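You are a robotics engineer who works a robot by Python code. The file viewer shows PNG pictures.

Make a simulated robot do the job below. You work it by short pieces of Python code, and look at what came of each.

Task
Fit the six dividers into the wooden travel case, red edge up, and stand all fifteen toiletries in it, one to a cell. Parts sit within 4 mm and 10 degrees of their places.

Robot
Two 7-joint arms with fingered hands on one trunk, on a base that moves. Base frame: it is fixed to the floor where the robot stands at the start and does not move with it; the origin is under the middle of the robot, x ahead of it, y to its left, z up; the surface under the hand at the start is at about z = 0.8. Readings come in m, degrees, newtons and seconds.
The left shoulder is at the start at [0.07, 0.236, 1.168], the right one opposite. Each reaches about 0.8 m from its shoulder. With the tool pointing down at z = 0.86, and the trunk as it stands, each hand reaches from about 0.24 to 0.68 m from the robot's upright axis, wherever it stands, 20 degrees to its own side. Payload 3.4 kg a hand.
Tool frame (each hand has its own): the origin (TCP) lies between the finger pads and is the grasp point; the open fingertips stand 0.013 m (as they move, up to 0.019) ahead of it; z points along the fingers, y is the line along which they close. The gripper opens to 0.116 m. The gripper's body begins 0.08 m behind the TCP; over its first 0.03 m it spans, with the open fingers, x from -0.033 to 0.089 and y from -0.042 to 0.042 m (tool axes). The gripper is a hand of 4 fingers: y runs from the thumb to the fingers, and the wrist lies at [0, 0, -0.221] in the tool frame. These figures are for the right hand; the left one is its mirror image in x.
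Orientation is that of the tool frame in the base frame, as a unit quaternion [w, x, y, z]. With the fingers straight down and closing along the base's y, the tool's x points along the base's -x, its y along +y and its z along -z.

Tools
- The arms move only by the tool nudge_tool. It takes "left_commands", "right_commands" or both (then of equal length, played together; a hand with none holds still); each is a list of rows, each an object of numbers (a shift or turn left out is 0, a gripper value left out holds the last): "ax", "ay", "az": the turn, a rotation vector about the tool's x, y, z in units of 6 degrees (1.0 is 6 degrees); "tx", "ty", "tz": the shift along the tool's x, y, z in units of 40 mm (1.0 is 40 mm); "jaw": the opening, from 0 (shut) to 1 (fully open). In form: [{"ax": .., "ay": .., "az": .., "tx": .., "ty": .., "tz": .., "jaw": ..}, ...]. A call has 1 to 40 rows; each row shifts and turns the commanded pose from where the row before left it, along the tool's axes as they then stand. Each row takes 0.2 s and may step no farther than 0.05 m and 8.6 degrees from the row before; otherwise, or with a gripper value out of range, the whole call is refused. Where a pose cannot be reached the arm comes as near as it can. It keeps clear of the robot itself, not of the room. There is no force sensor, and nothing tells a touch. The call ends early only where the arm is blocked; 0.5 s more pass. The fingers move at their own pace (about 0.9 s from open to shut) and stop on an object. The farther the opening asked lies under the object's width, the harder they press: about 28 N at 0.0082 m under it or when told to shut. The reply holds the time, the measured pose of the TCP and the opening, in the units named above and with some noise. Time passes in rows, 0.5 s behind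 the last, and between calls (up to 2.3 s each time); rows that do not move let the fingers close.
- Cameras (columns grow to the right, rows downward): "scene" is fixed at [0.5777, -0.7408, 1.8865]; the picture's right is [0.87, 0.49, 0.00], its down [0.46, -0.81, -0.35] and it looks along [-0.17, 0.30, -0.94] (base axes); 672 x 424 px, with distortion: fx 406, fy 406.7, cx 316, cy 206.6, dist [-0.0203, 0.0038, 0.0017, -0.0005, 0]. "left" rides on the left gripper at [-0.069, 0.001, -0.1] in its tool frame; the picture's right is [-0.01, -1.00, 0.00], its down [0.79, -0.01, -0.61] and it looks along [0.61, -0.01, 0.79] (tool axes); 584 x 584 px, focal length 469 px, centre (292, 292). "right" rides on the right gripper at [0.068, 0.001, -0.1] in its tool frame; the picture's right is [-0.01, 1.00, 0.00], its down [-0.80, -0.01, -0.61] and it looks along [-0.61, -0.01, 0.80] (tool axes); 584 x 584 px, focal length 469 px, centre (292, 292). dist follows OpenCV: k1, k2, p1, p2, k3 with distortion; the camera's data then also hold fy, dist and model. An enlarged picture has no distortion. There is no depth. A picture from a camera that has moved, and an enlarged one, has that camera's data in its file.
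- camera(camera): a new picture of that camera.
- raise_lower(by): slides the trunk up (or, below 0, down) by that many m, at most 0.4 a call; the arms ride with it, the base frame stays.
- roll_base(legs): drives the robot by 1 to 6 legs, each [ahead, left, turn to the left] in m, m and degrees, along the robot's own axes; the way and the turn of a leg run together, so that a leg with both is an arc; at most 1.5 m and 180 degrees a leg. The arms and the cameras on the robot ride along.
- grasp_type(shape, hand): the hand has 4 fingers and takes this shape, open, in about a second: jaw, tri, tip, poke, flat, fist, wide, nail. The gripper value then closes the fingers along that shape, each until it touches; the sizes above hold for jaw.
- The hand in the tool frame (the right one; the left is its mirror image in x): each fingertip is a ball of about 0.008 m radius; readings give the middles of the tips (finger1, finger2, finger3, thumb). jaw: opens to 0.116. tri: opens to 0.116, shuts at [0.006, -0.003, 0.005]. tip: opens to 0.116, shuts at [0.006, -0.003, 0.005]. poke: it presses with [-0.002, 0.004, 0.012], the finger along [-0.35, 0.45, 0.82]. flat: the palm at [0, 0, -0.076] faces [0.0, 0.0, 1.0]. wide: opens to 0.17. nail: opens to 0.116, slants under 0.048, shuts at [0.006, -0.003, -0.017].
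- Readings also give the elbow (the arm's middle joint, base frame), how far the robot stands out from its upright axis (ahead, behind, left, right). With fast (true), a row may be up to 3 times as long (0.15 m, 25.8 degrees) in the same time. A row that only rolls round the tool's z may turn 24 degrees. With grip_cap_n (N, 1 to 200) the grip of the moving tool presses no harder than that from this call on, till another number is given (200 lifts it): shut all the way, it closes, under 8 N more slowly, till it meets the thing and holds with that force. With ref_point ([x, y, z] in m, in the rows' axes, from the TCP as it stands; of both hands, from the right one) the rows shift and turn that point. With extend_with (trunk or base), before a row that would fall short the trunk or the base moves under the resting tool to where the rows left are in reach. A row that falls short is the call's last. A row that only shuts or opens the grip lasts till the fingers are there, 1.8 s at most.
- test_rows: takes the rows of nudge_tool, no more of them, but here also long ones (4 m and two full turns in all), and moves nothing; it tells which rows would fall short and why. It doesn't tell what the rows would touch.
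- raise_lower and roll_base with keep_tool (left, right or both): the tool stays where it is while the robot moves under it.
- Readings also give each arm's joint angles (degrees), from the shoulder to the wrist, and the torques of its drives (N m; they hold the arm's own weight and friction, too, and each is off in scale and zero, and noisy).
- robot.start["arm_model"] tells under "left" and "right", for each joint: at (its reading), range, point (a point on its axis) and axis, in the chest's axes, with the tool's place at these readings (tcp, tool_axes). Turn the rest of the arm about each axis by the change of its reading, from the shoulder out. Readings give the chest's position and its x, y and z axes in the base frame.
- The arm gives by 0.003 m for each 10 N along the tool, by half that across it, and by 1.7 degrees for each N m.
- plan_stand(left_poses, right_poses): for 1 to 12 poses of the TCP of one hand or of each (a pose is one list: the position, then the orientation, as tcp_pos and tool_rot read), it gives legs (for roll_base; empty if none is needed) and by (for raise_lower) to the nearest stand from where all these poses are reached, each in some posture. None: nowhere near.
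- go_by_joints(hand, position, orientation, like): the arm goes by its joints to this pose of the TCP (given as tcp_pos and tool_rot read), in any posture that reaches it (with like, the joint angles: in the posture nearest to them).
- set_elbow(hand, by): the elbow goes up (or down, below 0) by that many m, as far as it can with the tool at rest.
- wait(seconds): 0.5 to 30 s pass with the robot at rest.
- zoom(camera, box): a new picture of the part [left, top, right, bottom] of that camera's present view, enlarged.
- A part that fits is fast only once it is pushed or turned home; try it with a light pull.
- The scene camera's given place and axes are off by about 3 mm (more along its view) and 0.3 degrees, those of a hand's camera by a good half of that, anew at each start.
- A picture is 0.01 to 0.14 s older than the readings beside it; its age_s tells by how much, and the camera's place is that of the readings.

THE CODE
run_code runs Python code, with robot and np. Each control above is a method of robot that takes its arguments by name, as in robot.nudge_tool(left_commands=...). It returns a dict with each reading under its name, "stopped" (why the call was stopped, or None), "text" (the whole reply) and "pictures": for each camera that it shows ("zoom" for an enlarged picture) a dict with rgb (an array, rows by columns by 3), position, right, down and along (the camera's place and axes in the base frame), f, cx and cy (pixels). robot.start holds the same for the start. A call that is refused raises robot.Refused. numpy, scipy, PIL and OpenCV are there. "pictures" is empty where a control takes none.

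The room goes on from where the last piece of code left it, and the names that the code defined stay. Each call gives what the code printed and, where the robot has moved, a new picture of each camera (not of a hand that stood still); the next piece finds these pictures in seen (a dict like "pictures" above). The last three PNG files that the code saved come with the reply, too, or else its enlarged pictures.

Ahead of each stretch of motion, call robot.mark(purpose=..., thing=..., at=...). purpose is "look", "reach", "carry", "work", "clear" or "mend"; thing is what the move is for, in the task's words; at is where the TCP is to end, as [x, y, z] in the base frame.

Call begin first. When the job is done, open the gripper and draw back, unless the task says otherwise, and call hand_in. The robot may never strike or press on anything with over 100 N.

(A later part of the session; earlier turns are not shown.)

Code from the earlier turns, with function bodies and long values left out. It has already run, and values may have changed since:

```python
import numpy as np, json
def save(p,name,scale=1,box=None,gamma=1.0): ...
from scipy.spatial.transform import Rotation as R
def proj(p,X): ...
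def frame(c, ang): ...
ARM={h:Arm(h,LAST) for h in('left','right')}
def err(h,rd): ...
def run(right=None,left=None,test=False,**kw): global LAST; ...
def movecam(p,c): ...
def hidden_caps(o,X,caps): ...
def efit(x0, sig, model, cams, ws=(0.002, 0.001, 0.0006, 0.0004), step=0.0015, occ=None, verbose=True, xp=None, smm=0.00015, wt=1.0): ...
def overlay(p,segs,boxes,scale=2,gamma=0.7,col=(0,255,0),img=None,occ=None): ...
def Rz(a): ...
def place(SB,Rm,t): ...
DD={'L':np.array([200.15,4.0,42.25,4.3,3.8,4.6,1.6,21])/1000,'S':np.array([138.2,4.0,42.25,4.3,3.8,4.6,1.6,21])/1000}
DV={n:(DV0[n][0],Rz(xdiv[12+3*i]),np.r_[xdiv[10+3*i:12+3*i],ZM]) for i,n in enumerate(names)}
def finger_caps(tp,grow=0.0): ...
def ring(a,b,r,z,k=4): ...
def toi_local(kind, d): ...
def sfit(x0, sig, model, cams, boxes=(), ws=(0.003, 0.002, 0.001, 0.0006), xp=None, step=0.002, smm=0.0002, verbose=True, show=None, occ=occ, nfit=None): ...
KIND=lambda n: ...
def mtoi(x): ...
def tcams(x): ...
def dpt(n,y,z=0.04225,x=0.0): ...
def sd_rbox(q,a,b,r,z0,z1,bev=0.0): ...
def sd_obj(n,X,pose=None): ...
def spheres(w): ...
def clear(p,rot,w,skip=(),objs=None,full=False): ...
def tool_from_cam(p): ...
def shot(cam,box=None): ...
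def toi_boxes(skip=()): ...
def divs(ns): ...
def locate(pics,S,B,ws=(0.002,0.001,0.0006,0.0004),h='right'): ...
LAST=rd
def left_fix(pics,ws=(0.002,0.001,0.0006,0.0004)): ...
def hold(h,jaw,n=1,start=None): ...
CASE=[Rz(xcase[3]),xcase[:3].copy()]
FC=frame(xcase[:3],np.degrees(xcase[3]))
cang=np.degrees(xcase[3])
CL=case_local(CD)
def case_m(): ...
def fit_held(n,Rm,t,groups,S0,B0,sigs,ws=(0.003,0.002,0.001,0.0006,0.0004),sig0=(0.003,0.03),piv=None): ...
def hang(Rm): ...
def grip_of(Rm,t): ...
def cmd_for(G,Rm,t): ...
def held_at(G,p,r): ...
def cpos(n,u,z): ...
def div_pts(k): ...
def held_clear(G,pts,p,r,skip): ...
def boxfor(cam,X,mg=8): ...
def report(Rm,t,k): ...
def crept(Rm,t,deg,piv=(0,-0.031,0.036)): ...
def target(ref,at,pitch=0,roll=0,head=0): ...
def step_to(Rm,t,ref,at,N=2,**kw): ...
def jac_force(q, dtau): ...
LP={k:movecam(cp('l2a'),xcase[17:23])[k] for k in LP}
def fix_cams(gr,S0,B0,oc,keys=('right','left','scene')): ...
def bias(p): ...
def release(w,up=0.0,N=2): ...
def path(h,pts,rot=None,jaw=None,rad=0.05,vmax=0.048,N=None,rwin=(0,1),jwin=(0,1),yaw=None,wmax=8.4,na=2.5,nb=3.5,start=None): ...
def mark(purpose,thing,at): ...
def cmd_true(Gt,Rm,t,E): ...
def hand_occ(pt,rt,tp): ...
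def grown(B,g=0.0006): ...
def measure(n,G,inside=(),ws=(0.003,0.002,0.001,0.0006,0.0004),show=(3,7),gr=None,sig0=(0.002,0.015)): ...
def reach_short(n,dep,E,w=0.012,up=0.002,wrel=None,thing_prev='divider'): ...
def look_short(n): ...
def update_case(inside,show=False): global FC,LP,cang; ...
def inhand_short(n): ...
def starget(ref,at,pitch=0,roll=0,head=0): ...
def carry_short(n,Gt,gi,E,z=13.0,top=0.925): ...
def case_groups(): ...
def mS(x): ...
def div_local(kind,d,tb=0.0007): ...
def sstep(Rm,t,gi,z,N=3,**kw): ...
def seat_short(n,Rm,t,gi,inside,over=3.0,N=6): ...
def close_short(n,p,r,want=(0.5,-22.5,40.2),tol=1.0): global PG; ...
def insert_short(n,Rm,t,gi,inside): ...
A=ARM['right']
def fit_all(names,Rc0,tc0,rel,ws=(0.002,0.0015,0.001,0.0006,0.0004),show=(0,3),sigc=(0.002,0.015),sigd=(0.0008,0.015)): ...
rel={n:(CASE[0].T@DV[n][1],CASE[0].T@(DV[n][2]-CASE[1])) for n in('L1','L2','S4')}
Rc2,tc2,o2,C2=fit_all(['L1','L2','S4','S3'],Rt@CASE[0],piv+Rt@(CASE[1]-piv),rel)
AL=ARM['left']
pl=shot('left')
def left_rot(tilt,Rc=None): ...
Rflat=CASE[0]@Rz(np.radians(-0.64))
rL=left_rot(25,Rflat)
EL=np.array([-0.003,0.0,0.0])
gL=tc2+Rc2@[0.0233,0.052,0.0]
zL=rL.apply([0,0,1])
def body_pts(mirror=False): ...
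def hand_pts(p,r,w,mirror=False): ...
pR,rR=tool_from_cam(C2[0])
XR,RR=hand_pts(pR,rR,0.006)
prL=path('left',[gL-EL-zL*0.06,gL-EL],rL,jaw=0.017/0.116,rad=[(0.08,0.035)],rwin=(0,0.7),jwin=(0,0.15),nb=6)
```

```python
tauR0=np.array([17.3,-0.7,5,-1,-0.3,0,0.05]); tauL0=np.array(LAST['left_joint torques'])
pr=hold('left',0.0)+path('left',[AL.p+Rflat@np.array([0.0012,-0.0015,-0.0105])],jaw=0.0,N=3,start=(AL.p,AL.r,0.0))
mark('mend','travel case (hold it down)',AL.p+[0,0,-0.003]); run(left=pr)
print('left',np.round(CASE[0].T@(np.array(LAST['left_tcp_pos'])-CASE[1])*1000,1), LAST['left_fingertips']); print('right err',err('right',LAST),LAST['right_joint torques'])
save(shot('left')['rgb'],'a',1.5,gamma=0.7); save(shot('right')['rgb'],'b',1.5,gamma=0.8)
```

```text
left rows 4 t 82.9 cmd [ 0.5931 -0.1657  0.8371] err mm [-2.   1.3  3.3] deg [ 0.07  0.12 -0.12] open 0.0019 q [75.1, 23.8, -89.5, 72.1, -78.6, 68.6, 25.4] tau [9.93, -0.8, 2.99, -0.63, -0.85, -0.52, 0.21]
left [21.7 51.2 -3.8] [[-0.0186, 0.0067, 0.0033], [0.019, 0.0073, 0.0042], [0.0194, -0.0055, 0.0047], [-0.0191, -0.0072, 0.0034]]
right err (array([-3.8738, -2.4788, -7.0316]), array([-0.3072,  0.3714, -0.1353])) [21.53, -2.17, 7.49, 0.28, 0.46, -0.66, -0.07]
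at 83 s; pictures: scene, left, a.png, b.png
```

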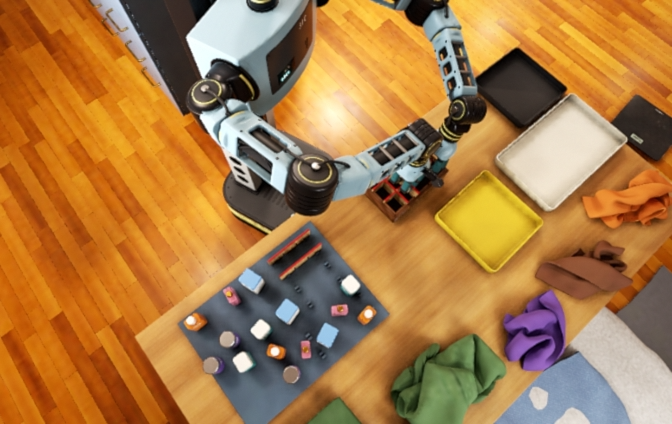

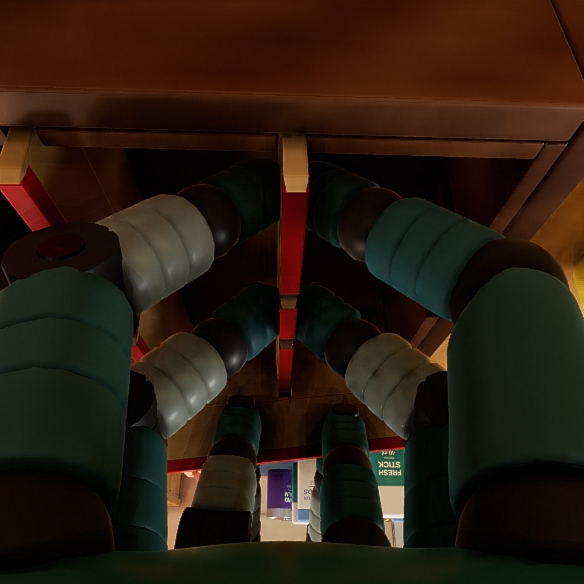

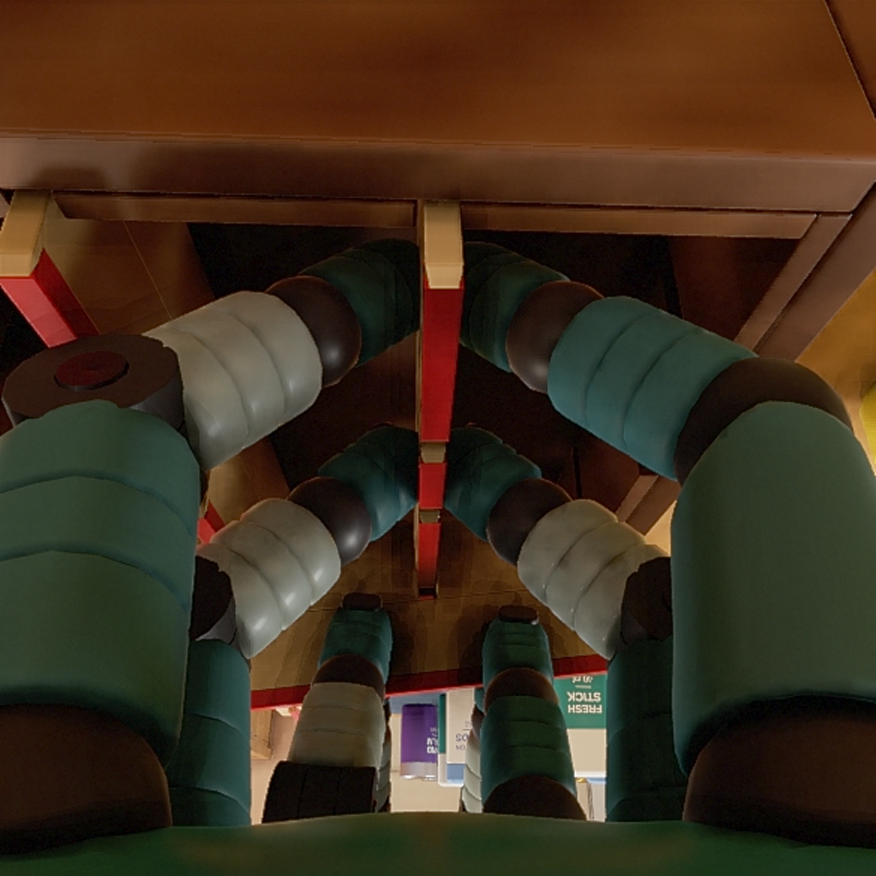

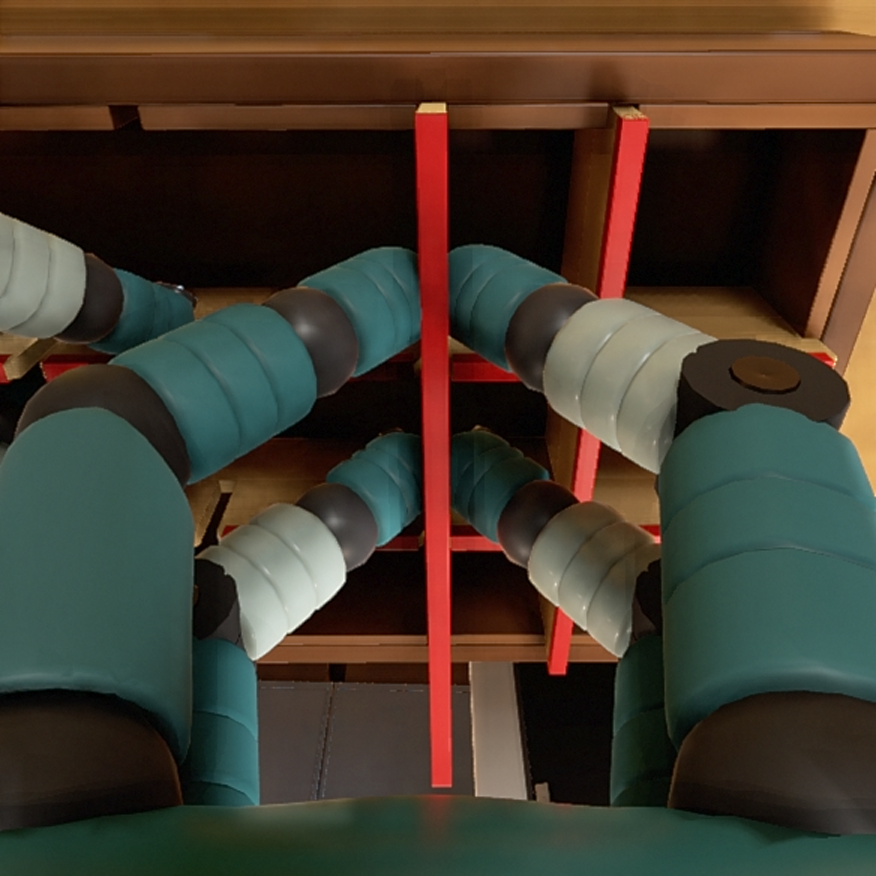

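```python
def fit_all2(names,Rc0,tc0,rel,ws=(0.002,0.0015,0.001,0.0006,0.0004),show=(0,3),sigc=(0.002,0.015),sigd=(0.0008,0.015)):
    A=ARM['right']; gr=[[shot('right'),shot('right',[170,0,410,240]),shot('right',[150,260,430,540])],[shot('left'),shot('left',[130,330,440,500])],[shot('scene',[348,130,460,200]),shot('scene',[348,160,460,230])]]
    o1=hand_occ(np.array(LAST['right_tcp_pos']),A.r,np.array(LAST['right_fingertips']))
    pl,rl=np.array(LAST['left_tcp_pos']),ARM['left'].r
    capsL=[(pl+rl.apply(a_),pl+rl.apply(b_),r_) for a_,b_,r_ in finger_caps(np.array(LAST['left_fingertips']),0.002)]
    body=[(pl+rl.apply([0,0,-0.125]),pl+rl.apply([0,0,-0.25]),0.05)]
    def oc(p,X):
        left=np.linalg.norm(p['position']-pl)<0.13
        h=o1(p,X)|hidden_caps(p['position'],X,capsL+([] if left else body))
        if left: h|=proj(gr[1][0],X)[:,1]>545
        return h
    loc={k:div_local(k,DD[k]) for k in 'LS'}
    def poses(x):
        Rc=Rc0@R.from_rotvec(x[3:6]).as_matrix(); tc=tc0+x[:3]; out={}
        for i,n in enumerate(names):
            d=x[18+6*i:24+6*i]; Rr,tr=rel[n]; out[n]=(Rr@R.from_rotvec(d[3:]).as_matrix(),tr+Rr@d[:3])
        return Rc,tc,out
    def model(x):
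        Rc,tc,o=poses(x); S,B=place(CL,Rc,tc); S=[S]
        for n in names: s,b=place(loc[DV[n][0]],Rc@o[n][0],tc+Rc@o[n][1]); S.append(s);B=B+b
        return np.concatenate(S),B
    cams=lambda x:[movecam(p,x[6:12]) for p in gr[0]]+[movecam(p,x[12:18]) for p in gr[1]]+gr[2]
    sig=np.r_[[sigc[0]]*3,[sigc[1]]*3,[.001]*3,[.003]*3,[.0015]*3,[.003]*3,([sigd[0]]*3+[sigd[1]]*3)*len(names)]
    x,sd=efit(np.zeros(len(sig)),sig,model,cams,ws=ws,occ=oc,step=0.003)
    Rc,tc,o=poses(x); print('case shift (n,u,z)',np.round(CASE[0].T@(tc-CASE[1])*1000,2),'rot',np.round(np.degrees(R.from_matrix(CASE[0].T@Rc).as_rotvec()),2),'cams',np.round(x[6:18]*1000,1))
    for n in names:
        Rr,tr=o[n]; a=DD[DV[n][0]][0]/2
        print(' ',n,'bottom ends',np.round((Rr@[0,a,0]+tr)*1000,1),np.round((Rr@[0,-a,0]+tr)*1000,1),'pitch,lean,head',hang(Rr))
    C=cams(x); p,r=tool_from_cam(C[0]); print(' true-cmd',np.round((p-A.p)*1000,2),np.round(np.degrees((r*A.r.inv()).as_rotvec()),2))
    for i,nm in zip(show,'abc'): save(overlay(C[i],*model(x),occ=oc),nm)
    return Rc,tc,o,C
rel2=dict(o2); rel2['L2']=rel['L2']
Rc3,tc3,o3,C3=fit_all2(['L1','L2','S4','S3'],CASE[0]@R.from_rotvec(np.radians([-0.3,-0.8,0.3])).as_matrix(),cpos(-0.003,-0.0025,0.001),rel2,ws=(0.003,0.002,0.0015,0.001,0.0006,0.0004),show=(0,3,6))
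```

```text
fit [(182, 0.08), (51, 0.03), (62, 0.15), (143, 0.16), (67, 0.15), (162, 0.17), (265, 0.15)]
case shift (n,u,z) [-3.23 -1.82  0.31] rot [-0.06 -0.07 -2.02] cams [ 0.7  1.2  0.3  1.   3.9  0.5  1.   0.3  0.2  0.7 -7.2  3.5]
  L1 bottom ends [-24.7  99.5 -28.7] [ -19.7 -100.5  -33.9] pitch,lean,head [ 1.49 -1.58  1.44]
  L2 bottom ends [ 18.6 100.  -31.4] [  25.  -100.1  -31.3] pitch,lean,head [-0.03  0.18  1.83]
  S4 bottom ends [-69.5 -53.3 -31.9] [ 68.7 -53.1 -32.3] pitch,lean,head [ 0.19 -0.08 90.06]
  S3 bottom ends [-68.8 -27.    2.1] [ 68.4 -20.5 -12.6] pitch,lean,head [ 6.12  0.09 92.7 ]
 true-cmd [-3.43 -2.08 -5.43] [-0.44  0.56  0.01]
at 83 s; pictures: a.png, b.png, c.png
```

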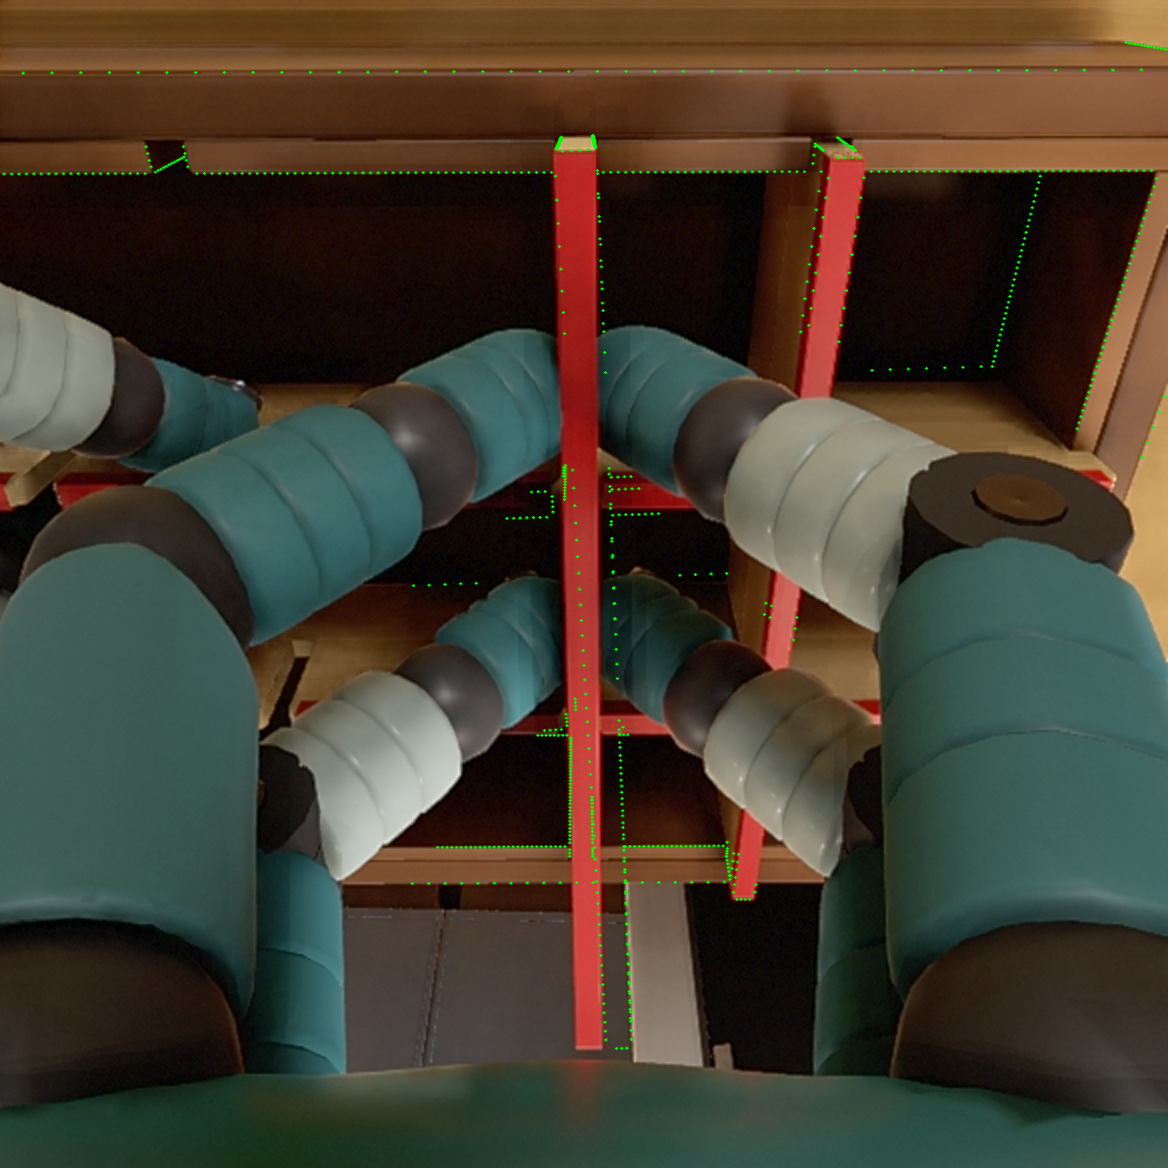

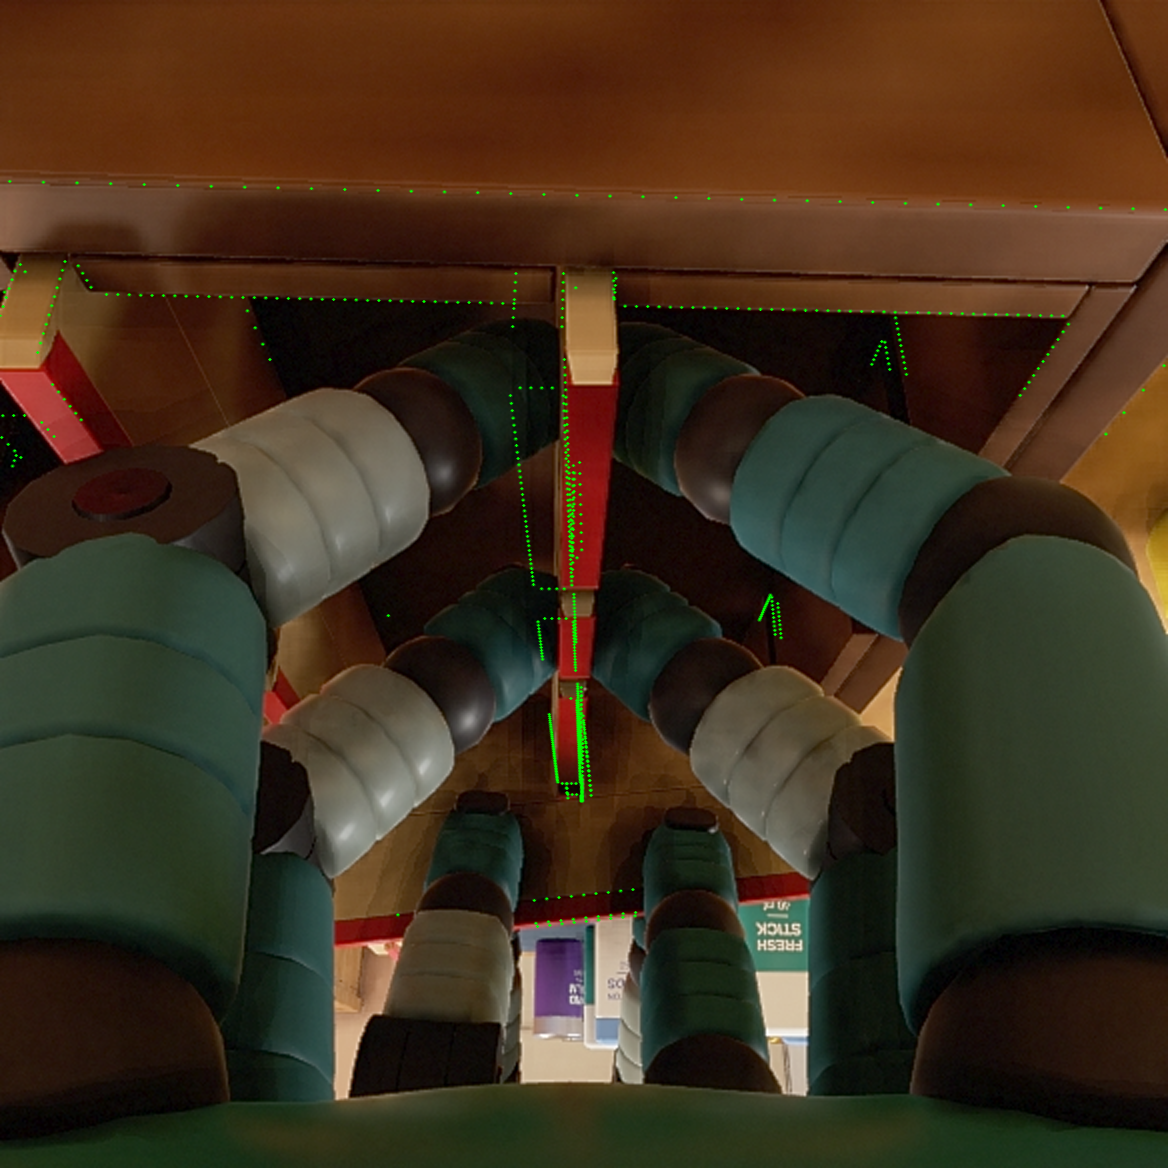

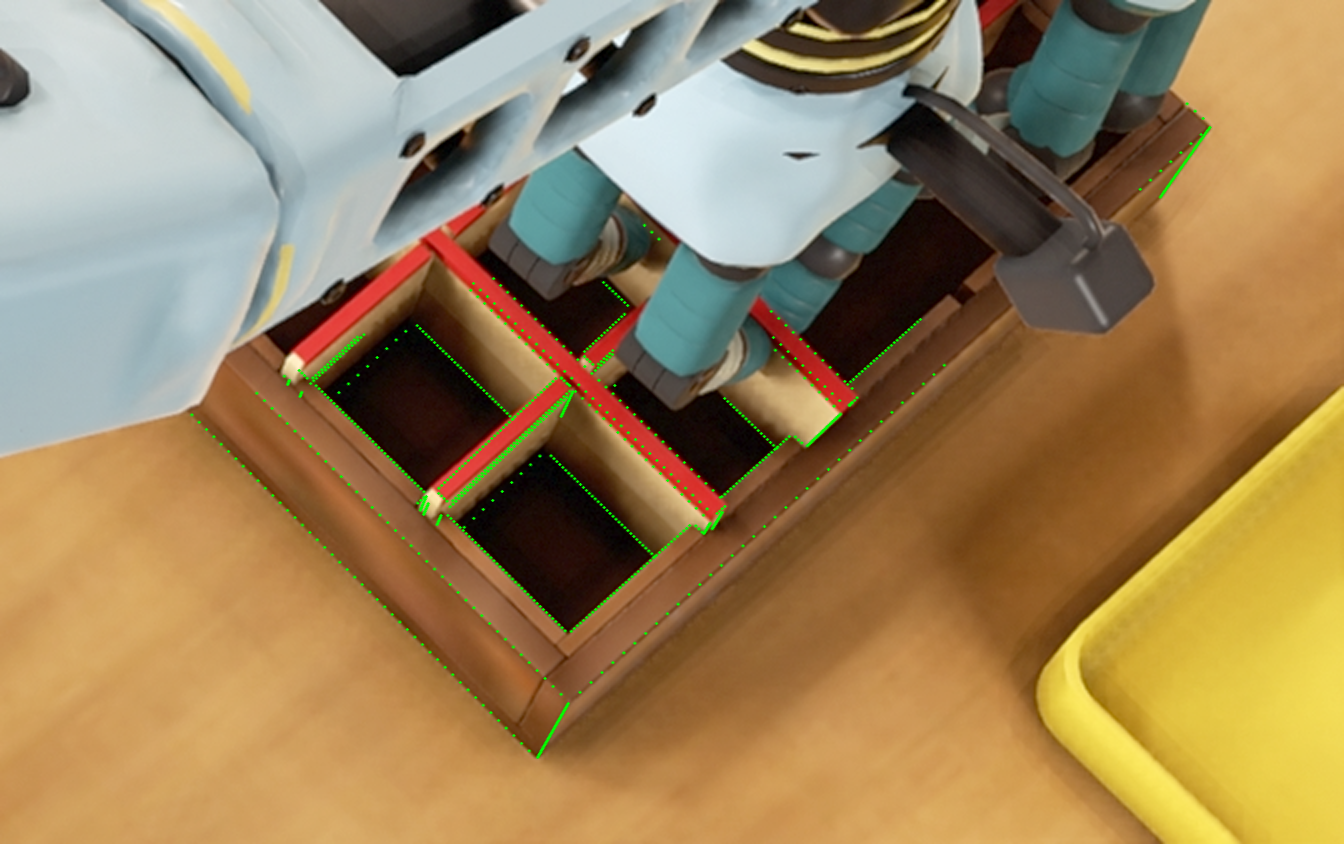

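```python
CASE0=[CASE[0].copy(),CASE[1].copy()]
rel3=dict(rel); rel3['S3']=o2['S3']
Rc3,tc3,o3,C3=fit_all2(['L1','L2','S4','S3'],Rc3,tc3,rel3,ws=(0.0012,0.001,0.0006,0.0004),show=(0,3),sigc=(0.0005,0.003),sigd=(0.0005,0.008))
print(jac_force(LAST['right_joint angles'],np.array(LAST['right_joint torques'])-tauR0))
```

```text
fit [(215, 0.06), (50, 0.02), (82, 0.06), (209, 0.06), (110, 0.06), (171, 0.15), (273, 0.11)]
case shift (n,u,z) [-3.18 -1.81  0.2 ] rot [-0.16  0.05 -2.06] cams [ 1.1  1.   0.3  0.4  1.7  1.   0.6 -0.1  0.8  1.3  2.4  0.3]
  L1 bottom ends [-22.4 100.1 -31.9] [ -22.3 -100.   -31.9] pitch,lean,head [-0.01 -0.42  0.04]
  L2 bottom ends [ 22.7 100.  -31.9] [  22.8 -100.1  -31.7] pitch,lean,head [-0.07 -0.56  0.01]
  S4 bottom ends [-69.4 -53.2 -32. ] [ 68.8 -53.1 -32. ] pitch,lean,head [ 0.02  0.04 90.03]
  S3 bottom ends [-69.1 -22.2   2.1] [ 68.3 -20.8 -12.9] pitch,lean,head [ 6.26 -0.33 90.58]
 true-cmd [-3.41 -2.25 -5.45] [-0.35  0.57 -0.08]
[ 2.5223 -3.4493 -7.7206]
at 83 s; pictures: a.png, b.png
```

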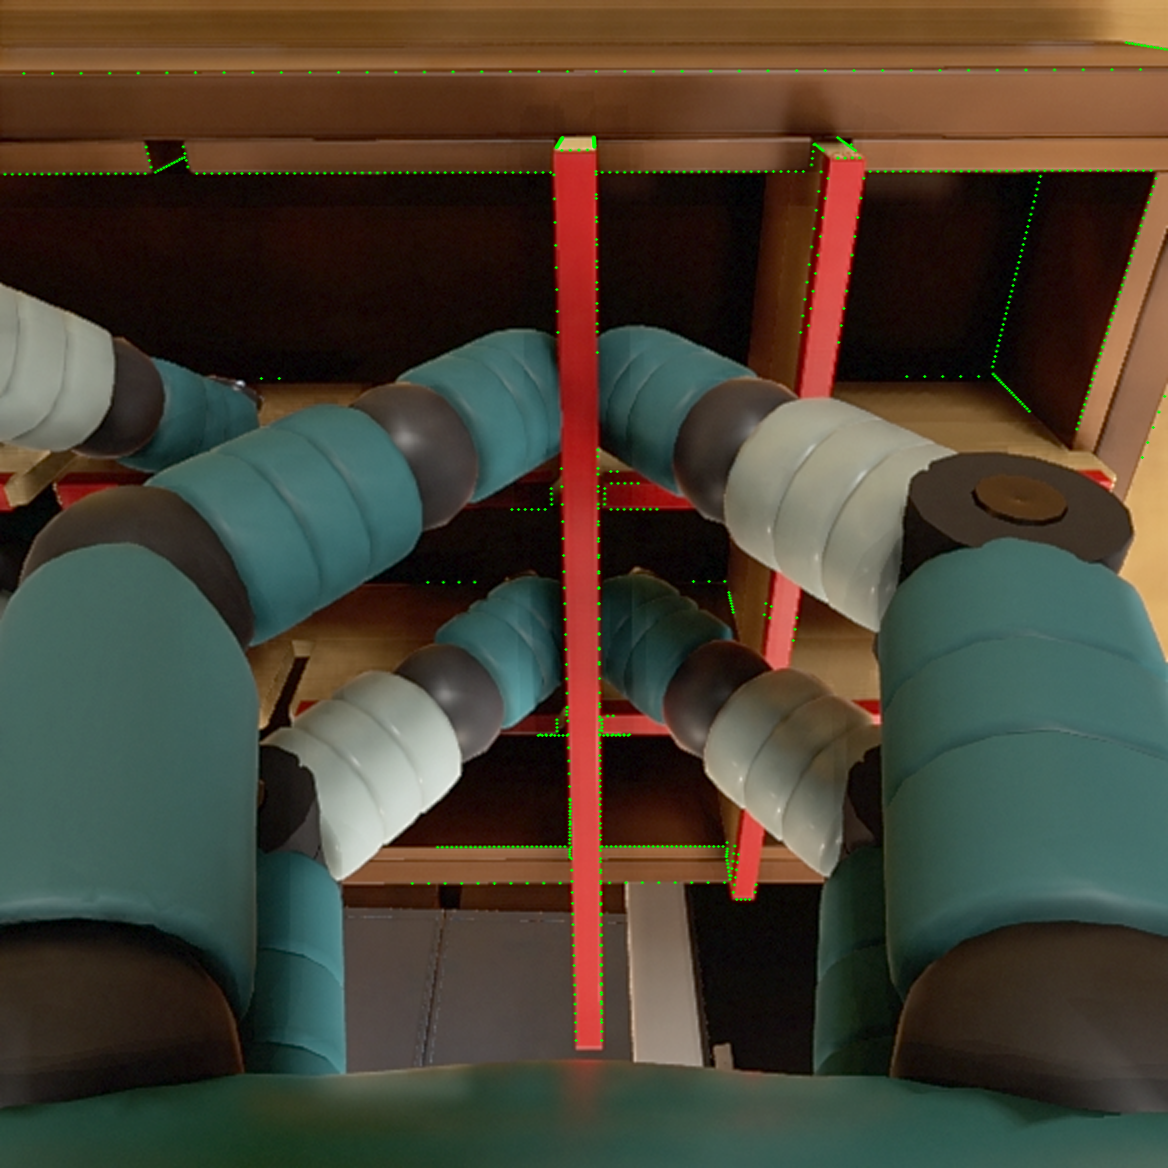

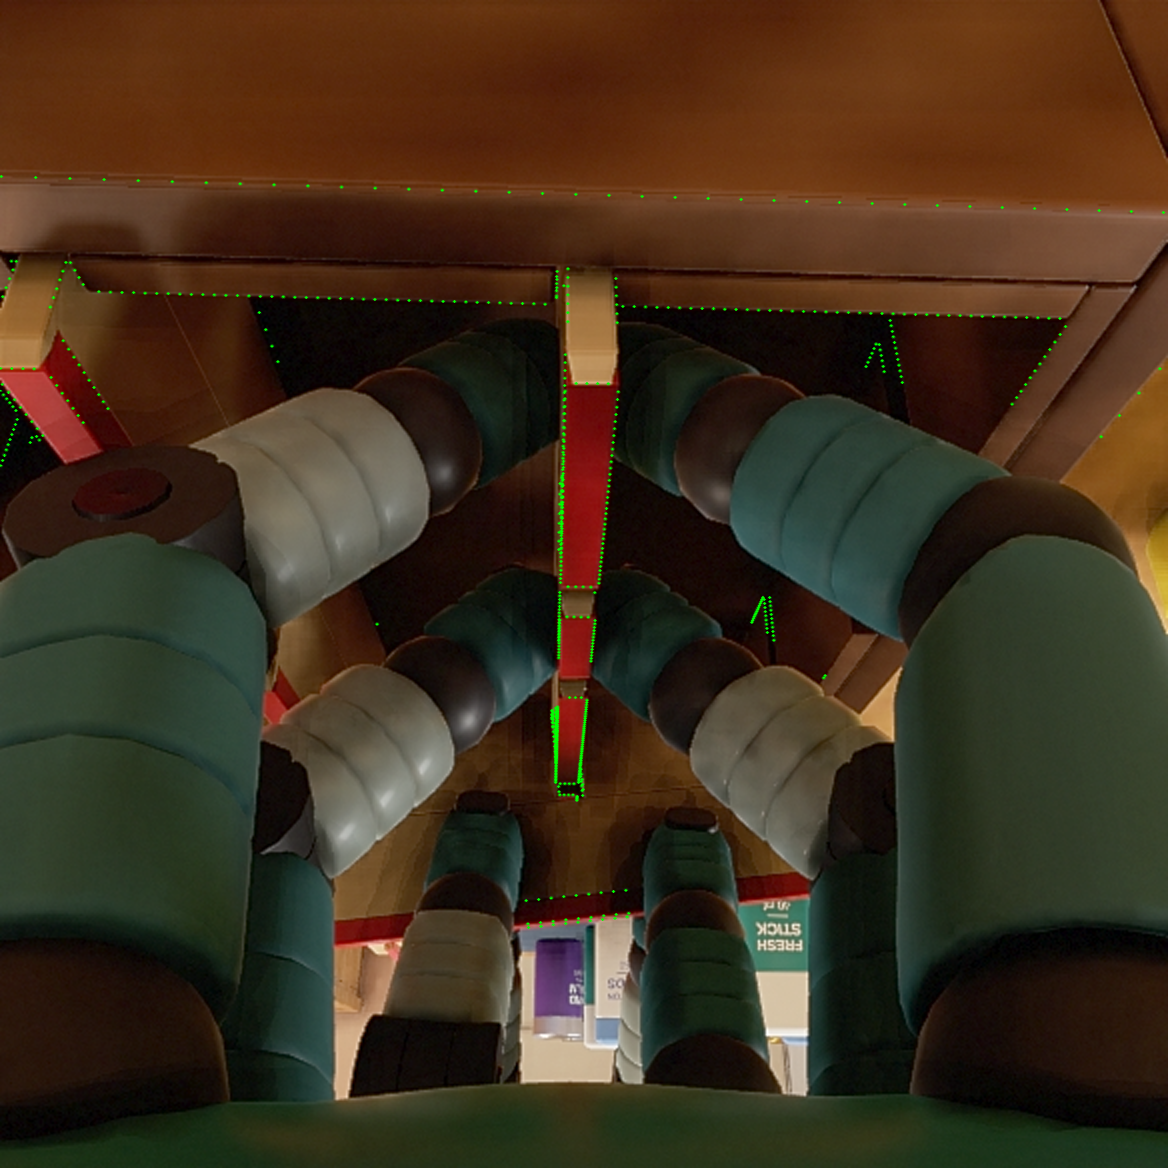

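```python
def set_case(Rc,tc):
    global cang,FC
    R0,t0=CASE; ang=np.arctan2(Rc[1,0],Rc[0,0])-np.arctan2(R0[1,0],R0[0,0]); Rn=Rz(ang)@R0; tn=np.r_[tc[:2],t0[2]]
    for n in INSIDE: DV[n]=(DV[n][0],Rn@R0.T@DV[n][1],tn+Rn@R0.T@(DV[n][2]-t0))
    CASE[0],CASE[1]=Rn,tn; cang=np.degrees(np.arctan2(Rn[1,0],Rn[0,0])); FC=frame(tn,cang); print('case',tn,cang)
INSIDE=['L1','L2','S4']; set_case(Rc3,tc3)
pRt=A.p+CASE[0]@[-0.0003,-0.0018,0.006]; rRt=R.from_euler('z',-1.6,degrees=True)*A.r
pl=path('left',[AL.p+CASE[0]@[0,-0.0005,-0.006]],N=2); pl+=[pl[-1]]*3
pr=[(A.p,A.r,0.0)]+path('right',[pRt],rRt,N=4)
mark('mend','short divider',pRt); run(pr,pl)
print(jac_force(LAST['right_joint angles'],np.array(LAST['right_joint torques'])-tauR0))
save(shot('left')['rgb'],'a',1.5,gamma=0.7); save(shot('right')['rgb'],'b',1.5,gamma=0.8)
```

```text
case [ 0.552  -0.2081  0.8442] -18.74225703022369
right rows 5 t 84.2 cmd [ 0.5724 -0.2349  0.8832] err mm [ -2.9   0.1 -10.7] deg [-0.37  0.39  0.18] open 0.0041 q [96.8, 18.6, -110.8, 88.0, -86.4, 71.7, -2.0] tau [28.43, -0.91, 8.92, -0.43, 0.19, 0.3, 0.05]
left rows 5 t 84.2 cmd [ 0.5929 -0.1662  0.8311] err mm [-2.2  1.6  9.7] deg [-0.44  0.17 -0.28] open 0.0032 q [74.9, 23.8, -89.2, 71.9, -78.3, 68.4, 24.9] tau [3.72, 0.84, -2.27, -2.38, -2.28, -0.25, 0.26]
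[  3.6555   1.2403 -20.4157]
at 84 s; pictures: scene, right, a.png, b.png
```

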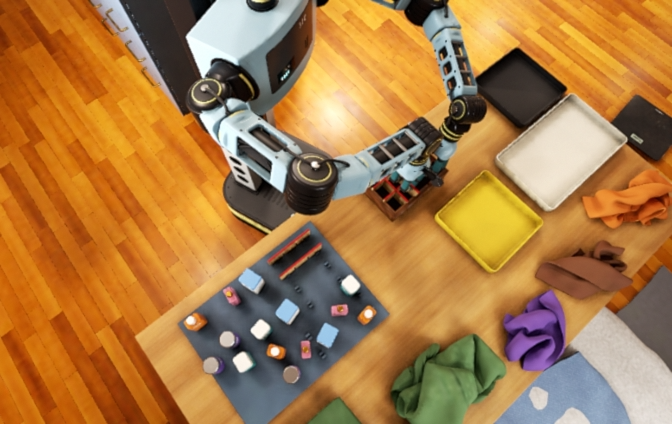

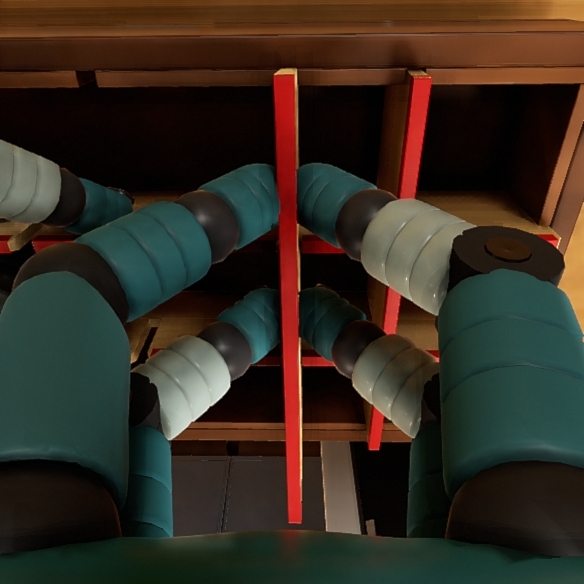

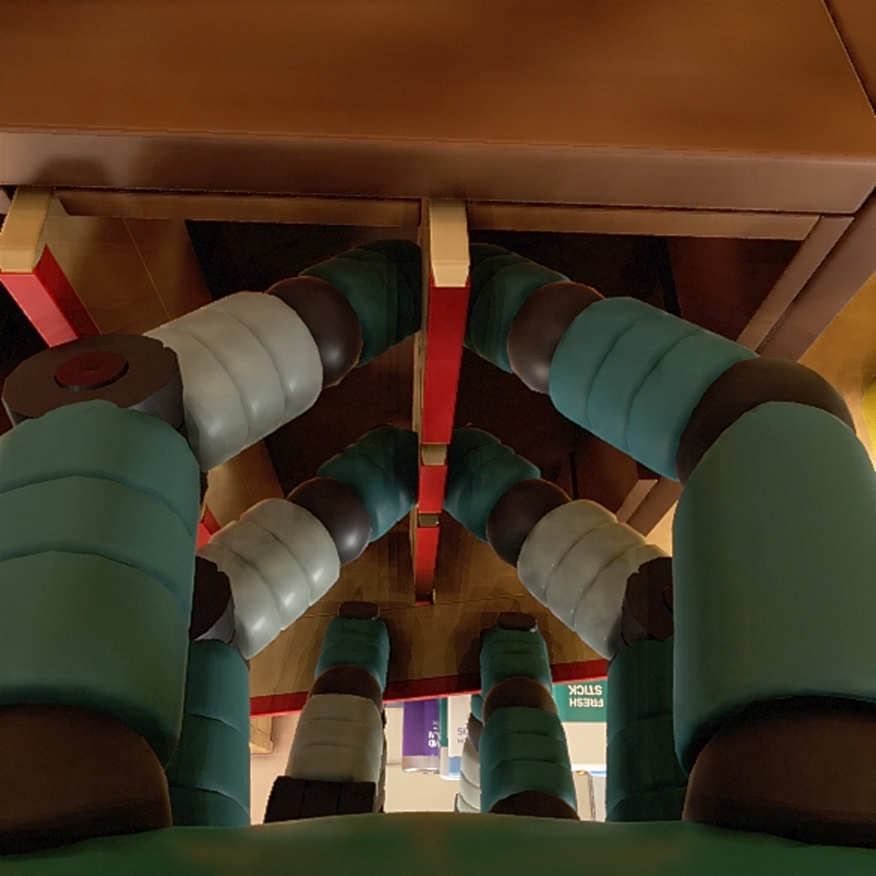

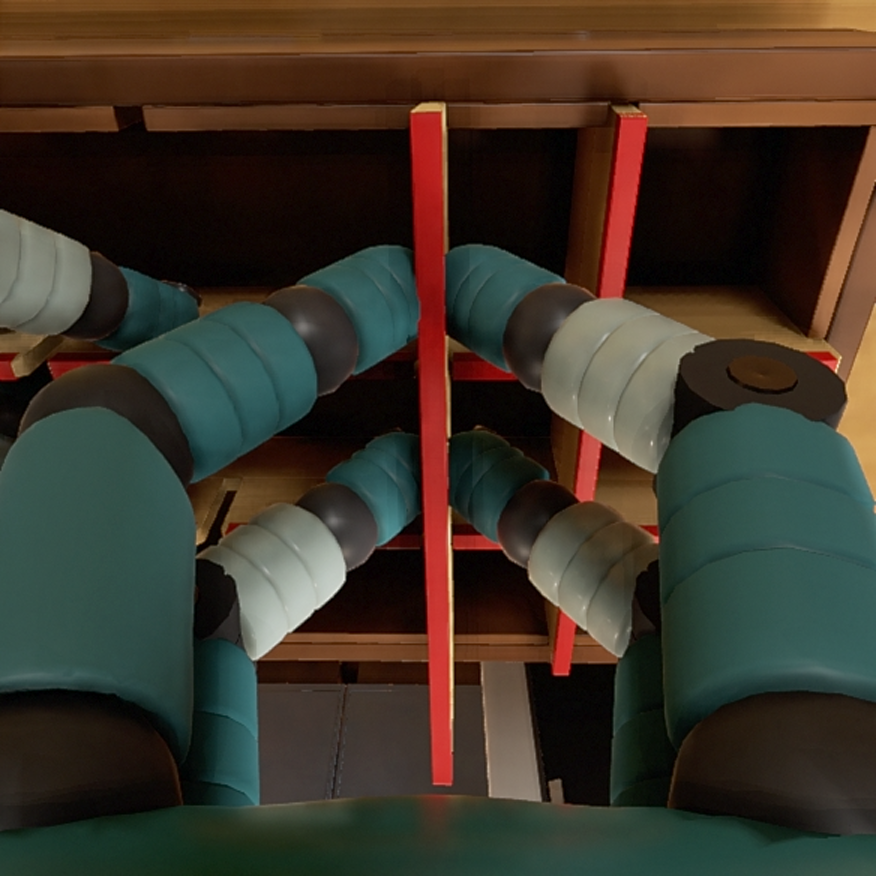

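```python
piv=cpos(0,0.108,-0.04); Rt=R.from_rotvec(CASE[0]@[-np.radians(1.1),0,np.radians(-0.3)]).as_matrix()
Rc4,tc4,o4,C4=fit_all2([],Rt@CASE[0],piv+Rt@(CASE[1]-piv),{},ws=(0.002,0.0015,0.001,0.0006),show=())
Rc4,tc4,o4,C4=fit_all2(['L1','L2','S4','S3'],Rc4,tc4,o3,ws=(0.0012,0.001,0.0006,0.0004),show=(0,3,6),sigc=(0.0005,0.003),sigd=(0.0005,0.008))
```

```text
fit [(152, 0.09), (29, 0.03), (40, 0.16), (83, 0.14), (22, 0.15), (58, 0.17), (131, 0.15)]
case shift (n,u,z) [-0.86  0.43  2.33] rot [-1.14 -0.09 -0.75] cams [ 0.4  0.4  0.   0.8  1.6 -1.7  0.4 -0.5 -0.4 -1.4 -2.8  0.7]
 true-cmd [-3.57  0.14 -8.46] [-0.39  0.34  0.27]
fit [(235, 0.09), (53, 0.06), (91, 0.1), (209, 0.06), (109, 0.06), (184, 0.16), (272, 0.11)]
case shift (n,u,z) [-0.81  0.37  2.35] rot [-1.25 -0.01 -0.77] cams [ 0.4  0.3 -0.1 -0.   2.2 -1.4  0.8 -0.8  1.3  1.6  2.2 -0.2]
  L1 bottom ends [-22.4 100.2 -32. ] [ -22.4 -100.   -31.8] pitch,lean,head [-0.05 -0.63  0.01]
  L2 bottom ends [ 22.6 100.1 -31.8] [  22.6 -100.   -31.6] pitch,lean,head [-0.06 -0.82 -0.01]
  S4 bottom ends [-69.4 -53.3 -32. ] [ 68.8 -53.1 -32.1] pitch,lean,head [ 0.02 -0.01 90.06]
  S3 bottom ends [-69.  -22.4   2.1] [ 68.4 -21.  -12.8] pitch,lean,head [ 6.19 -0.44 90.55]
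 true-cmd [-3.51  0.03 -8.35] [-0.41  0.4   0.28]
at 84 s; pictures: a.png, b.png, c.png
```

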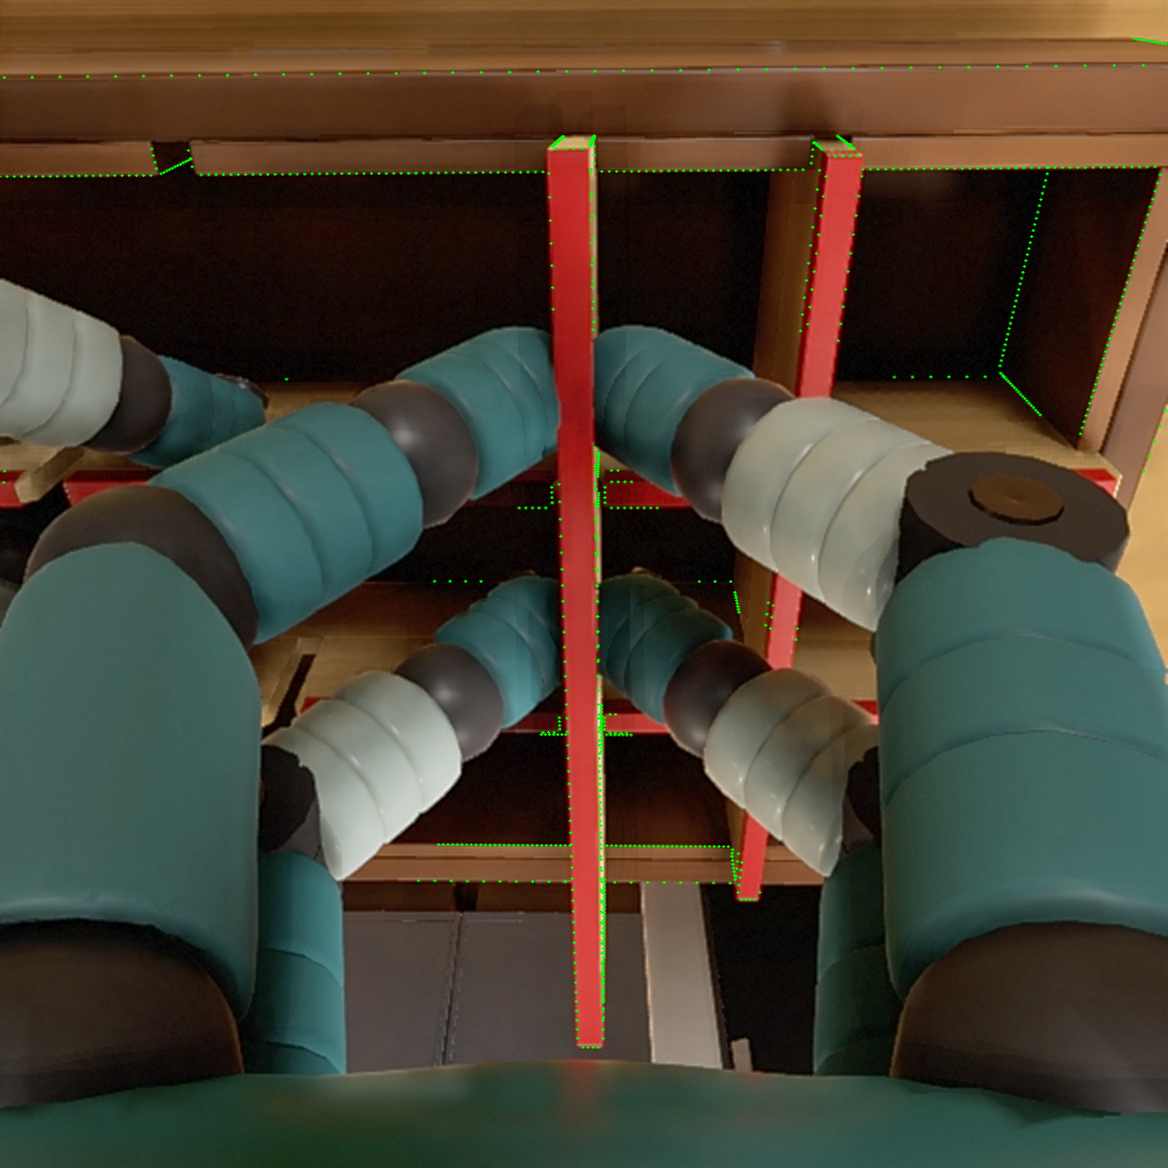

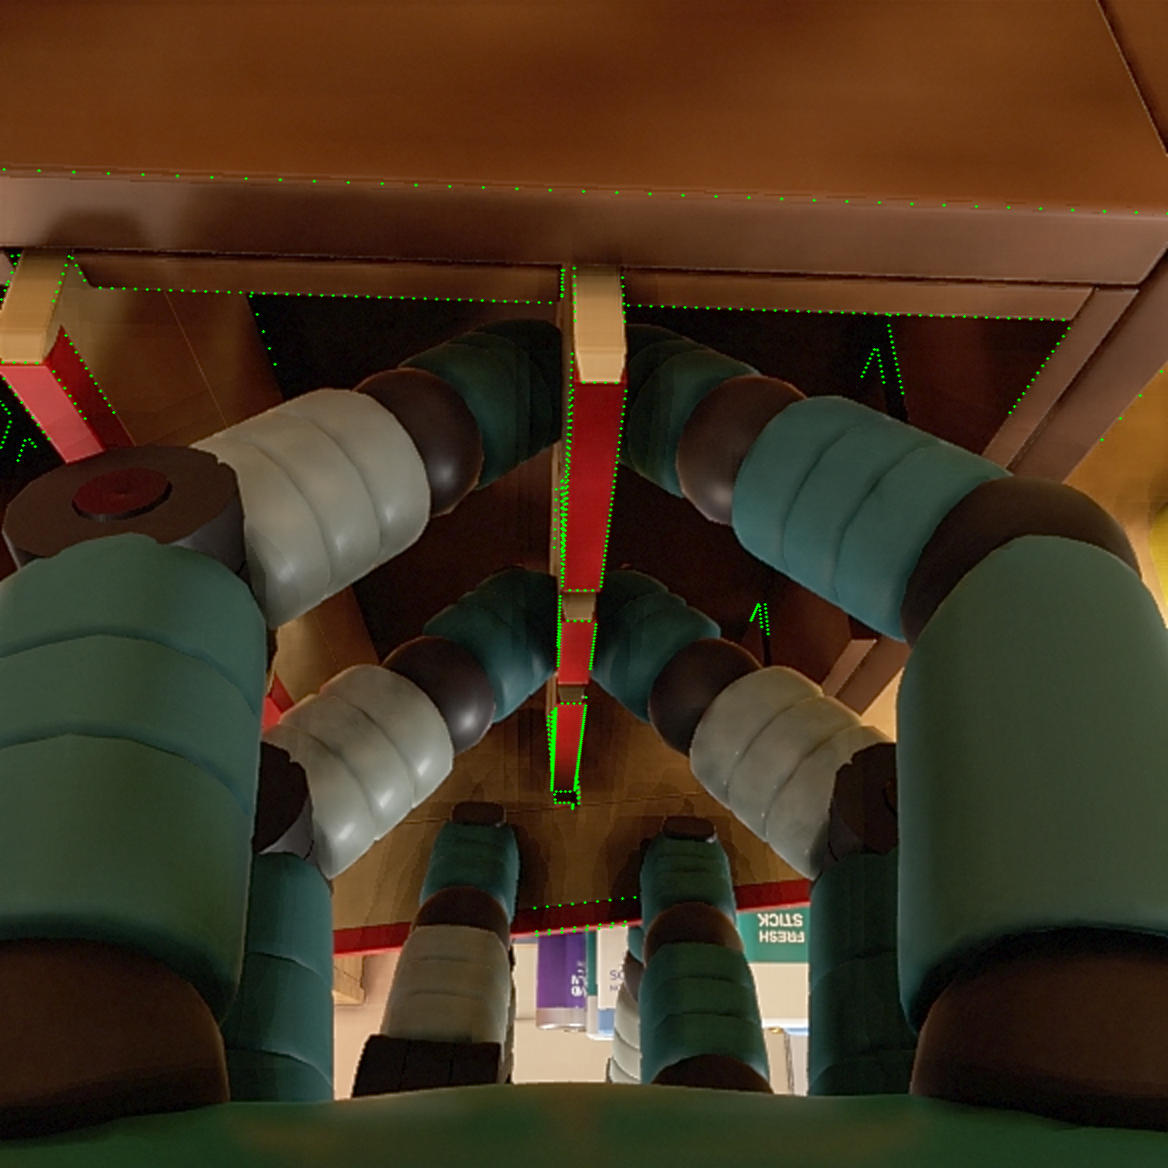

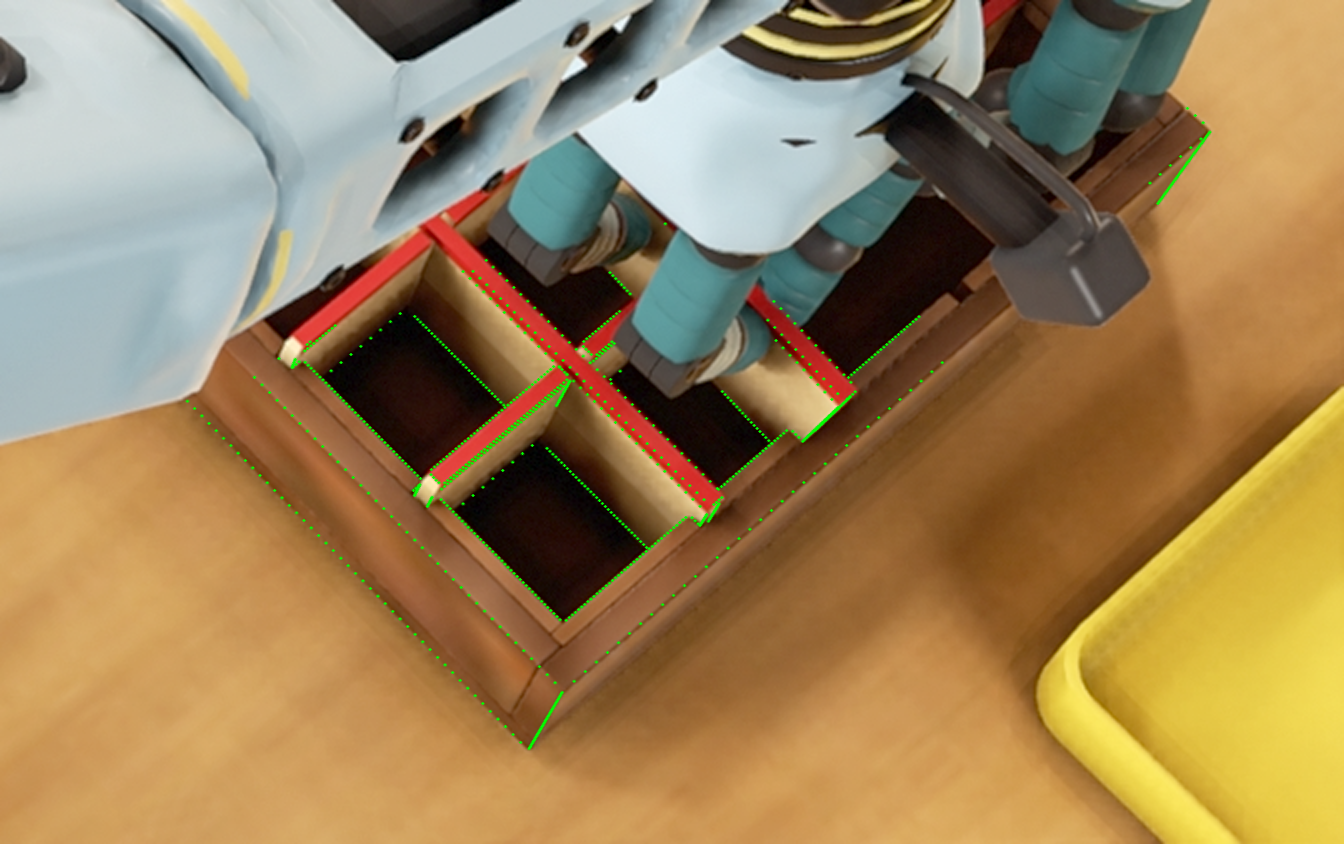

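```python
pRt=A.p+CASE[0]@[-0.0008,0.0038,-0.0048]; rRt=R.from_rotvec(CASE[0]@np.radians([-3.0,0,-1.0]))*A.r
print('top moves',CASE[0].T@(rRt.apply([0,0,-0.1])-A.r.apply([0,0,-0.1])))
pr=path('right',[A.p+[0,0,-0.004],pRt],rRt,rad=0.002,rwin=(0.3,1),N=5)
mark('mend','short divider',pRt); run(pr)
print(jac_force(LAST['right_joint angles'],np.array(LAST['right_joint torques'])-tauR0), err('left',LAST))
save(shot('left')['rgb'],'a',1.5,gamma=0.7); save(shot('right')['rgb'],'b',1.5,gamma=0.8)
```

```text
top moves [ 0.      0.0053 -0.0001]
right rows 5 t 85.6 cmd [ 0.5729 -0.2311  0.8784] err mm [-3.7 -3.3 -6.1] deg [-0.2   0.59  0.13] open 0.0039 q [96.5, 15.5, -111.0, 84.3, -85.3, 74.5, -1.8] tau [25.63, -3.07, 9.57, -0.83, 0.62, -1.69, 0.23]
[  0.217   -7.6201 -12.5358] (array([-2.0437,  1.4745,  9.2554]), array([-0.2888, -0.0005, -0.1645]))
at 86 s; pictures: scene, a.png, b.png
```

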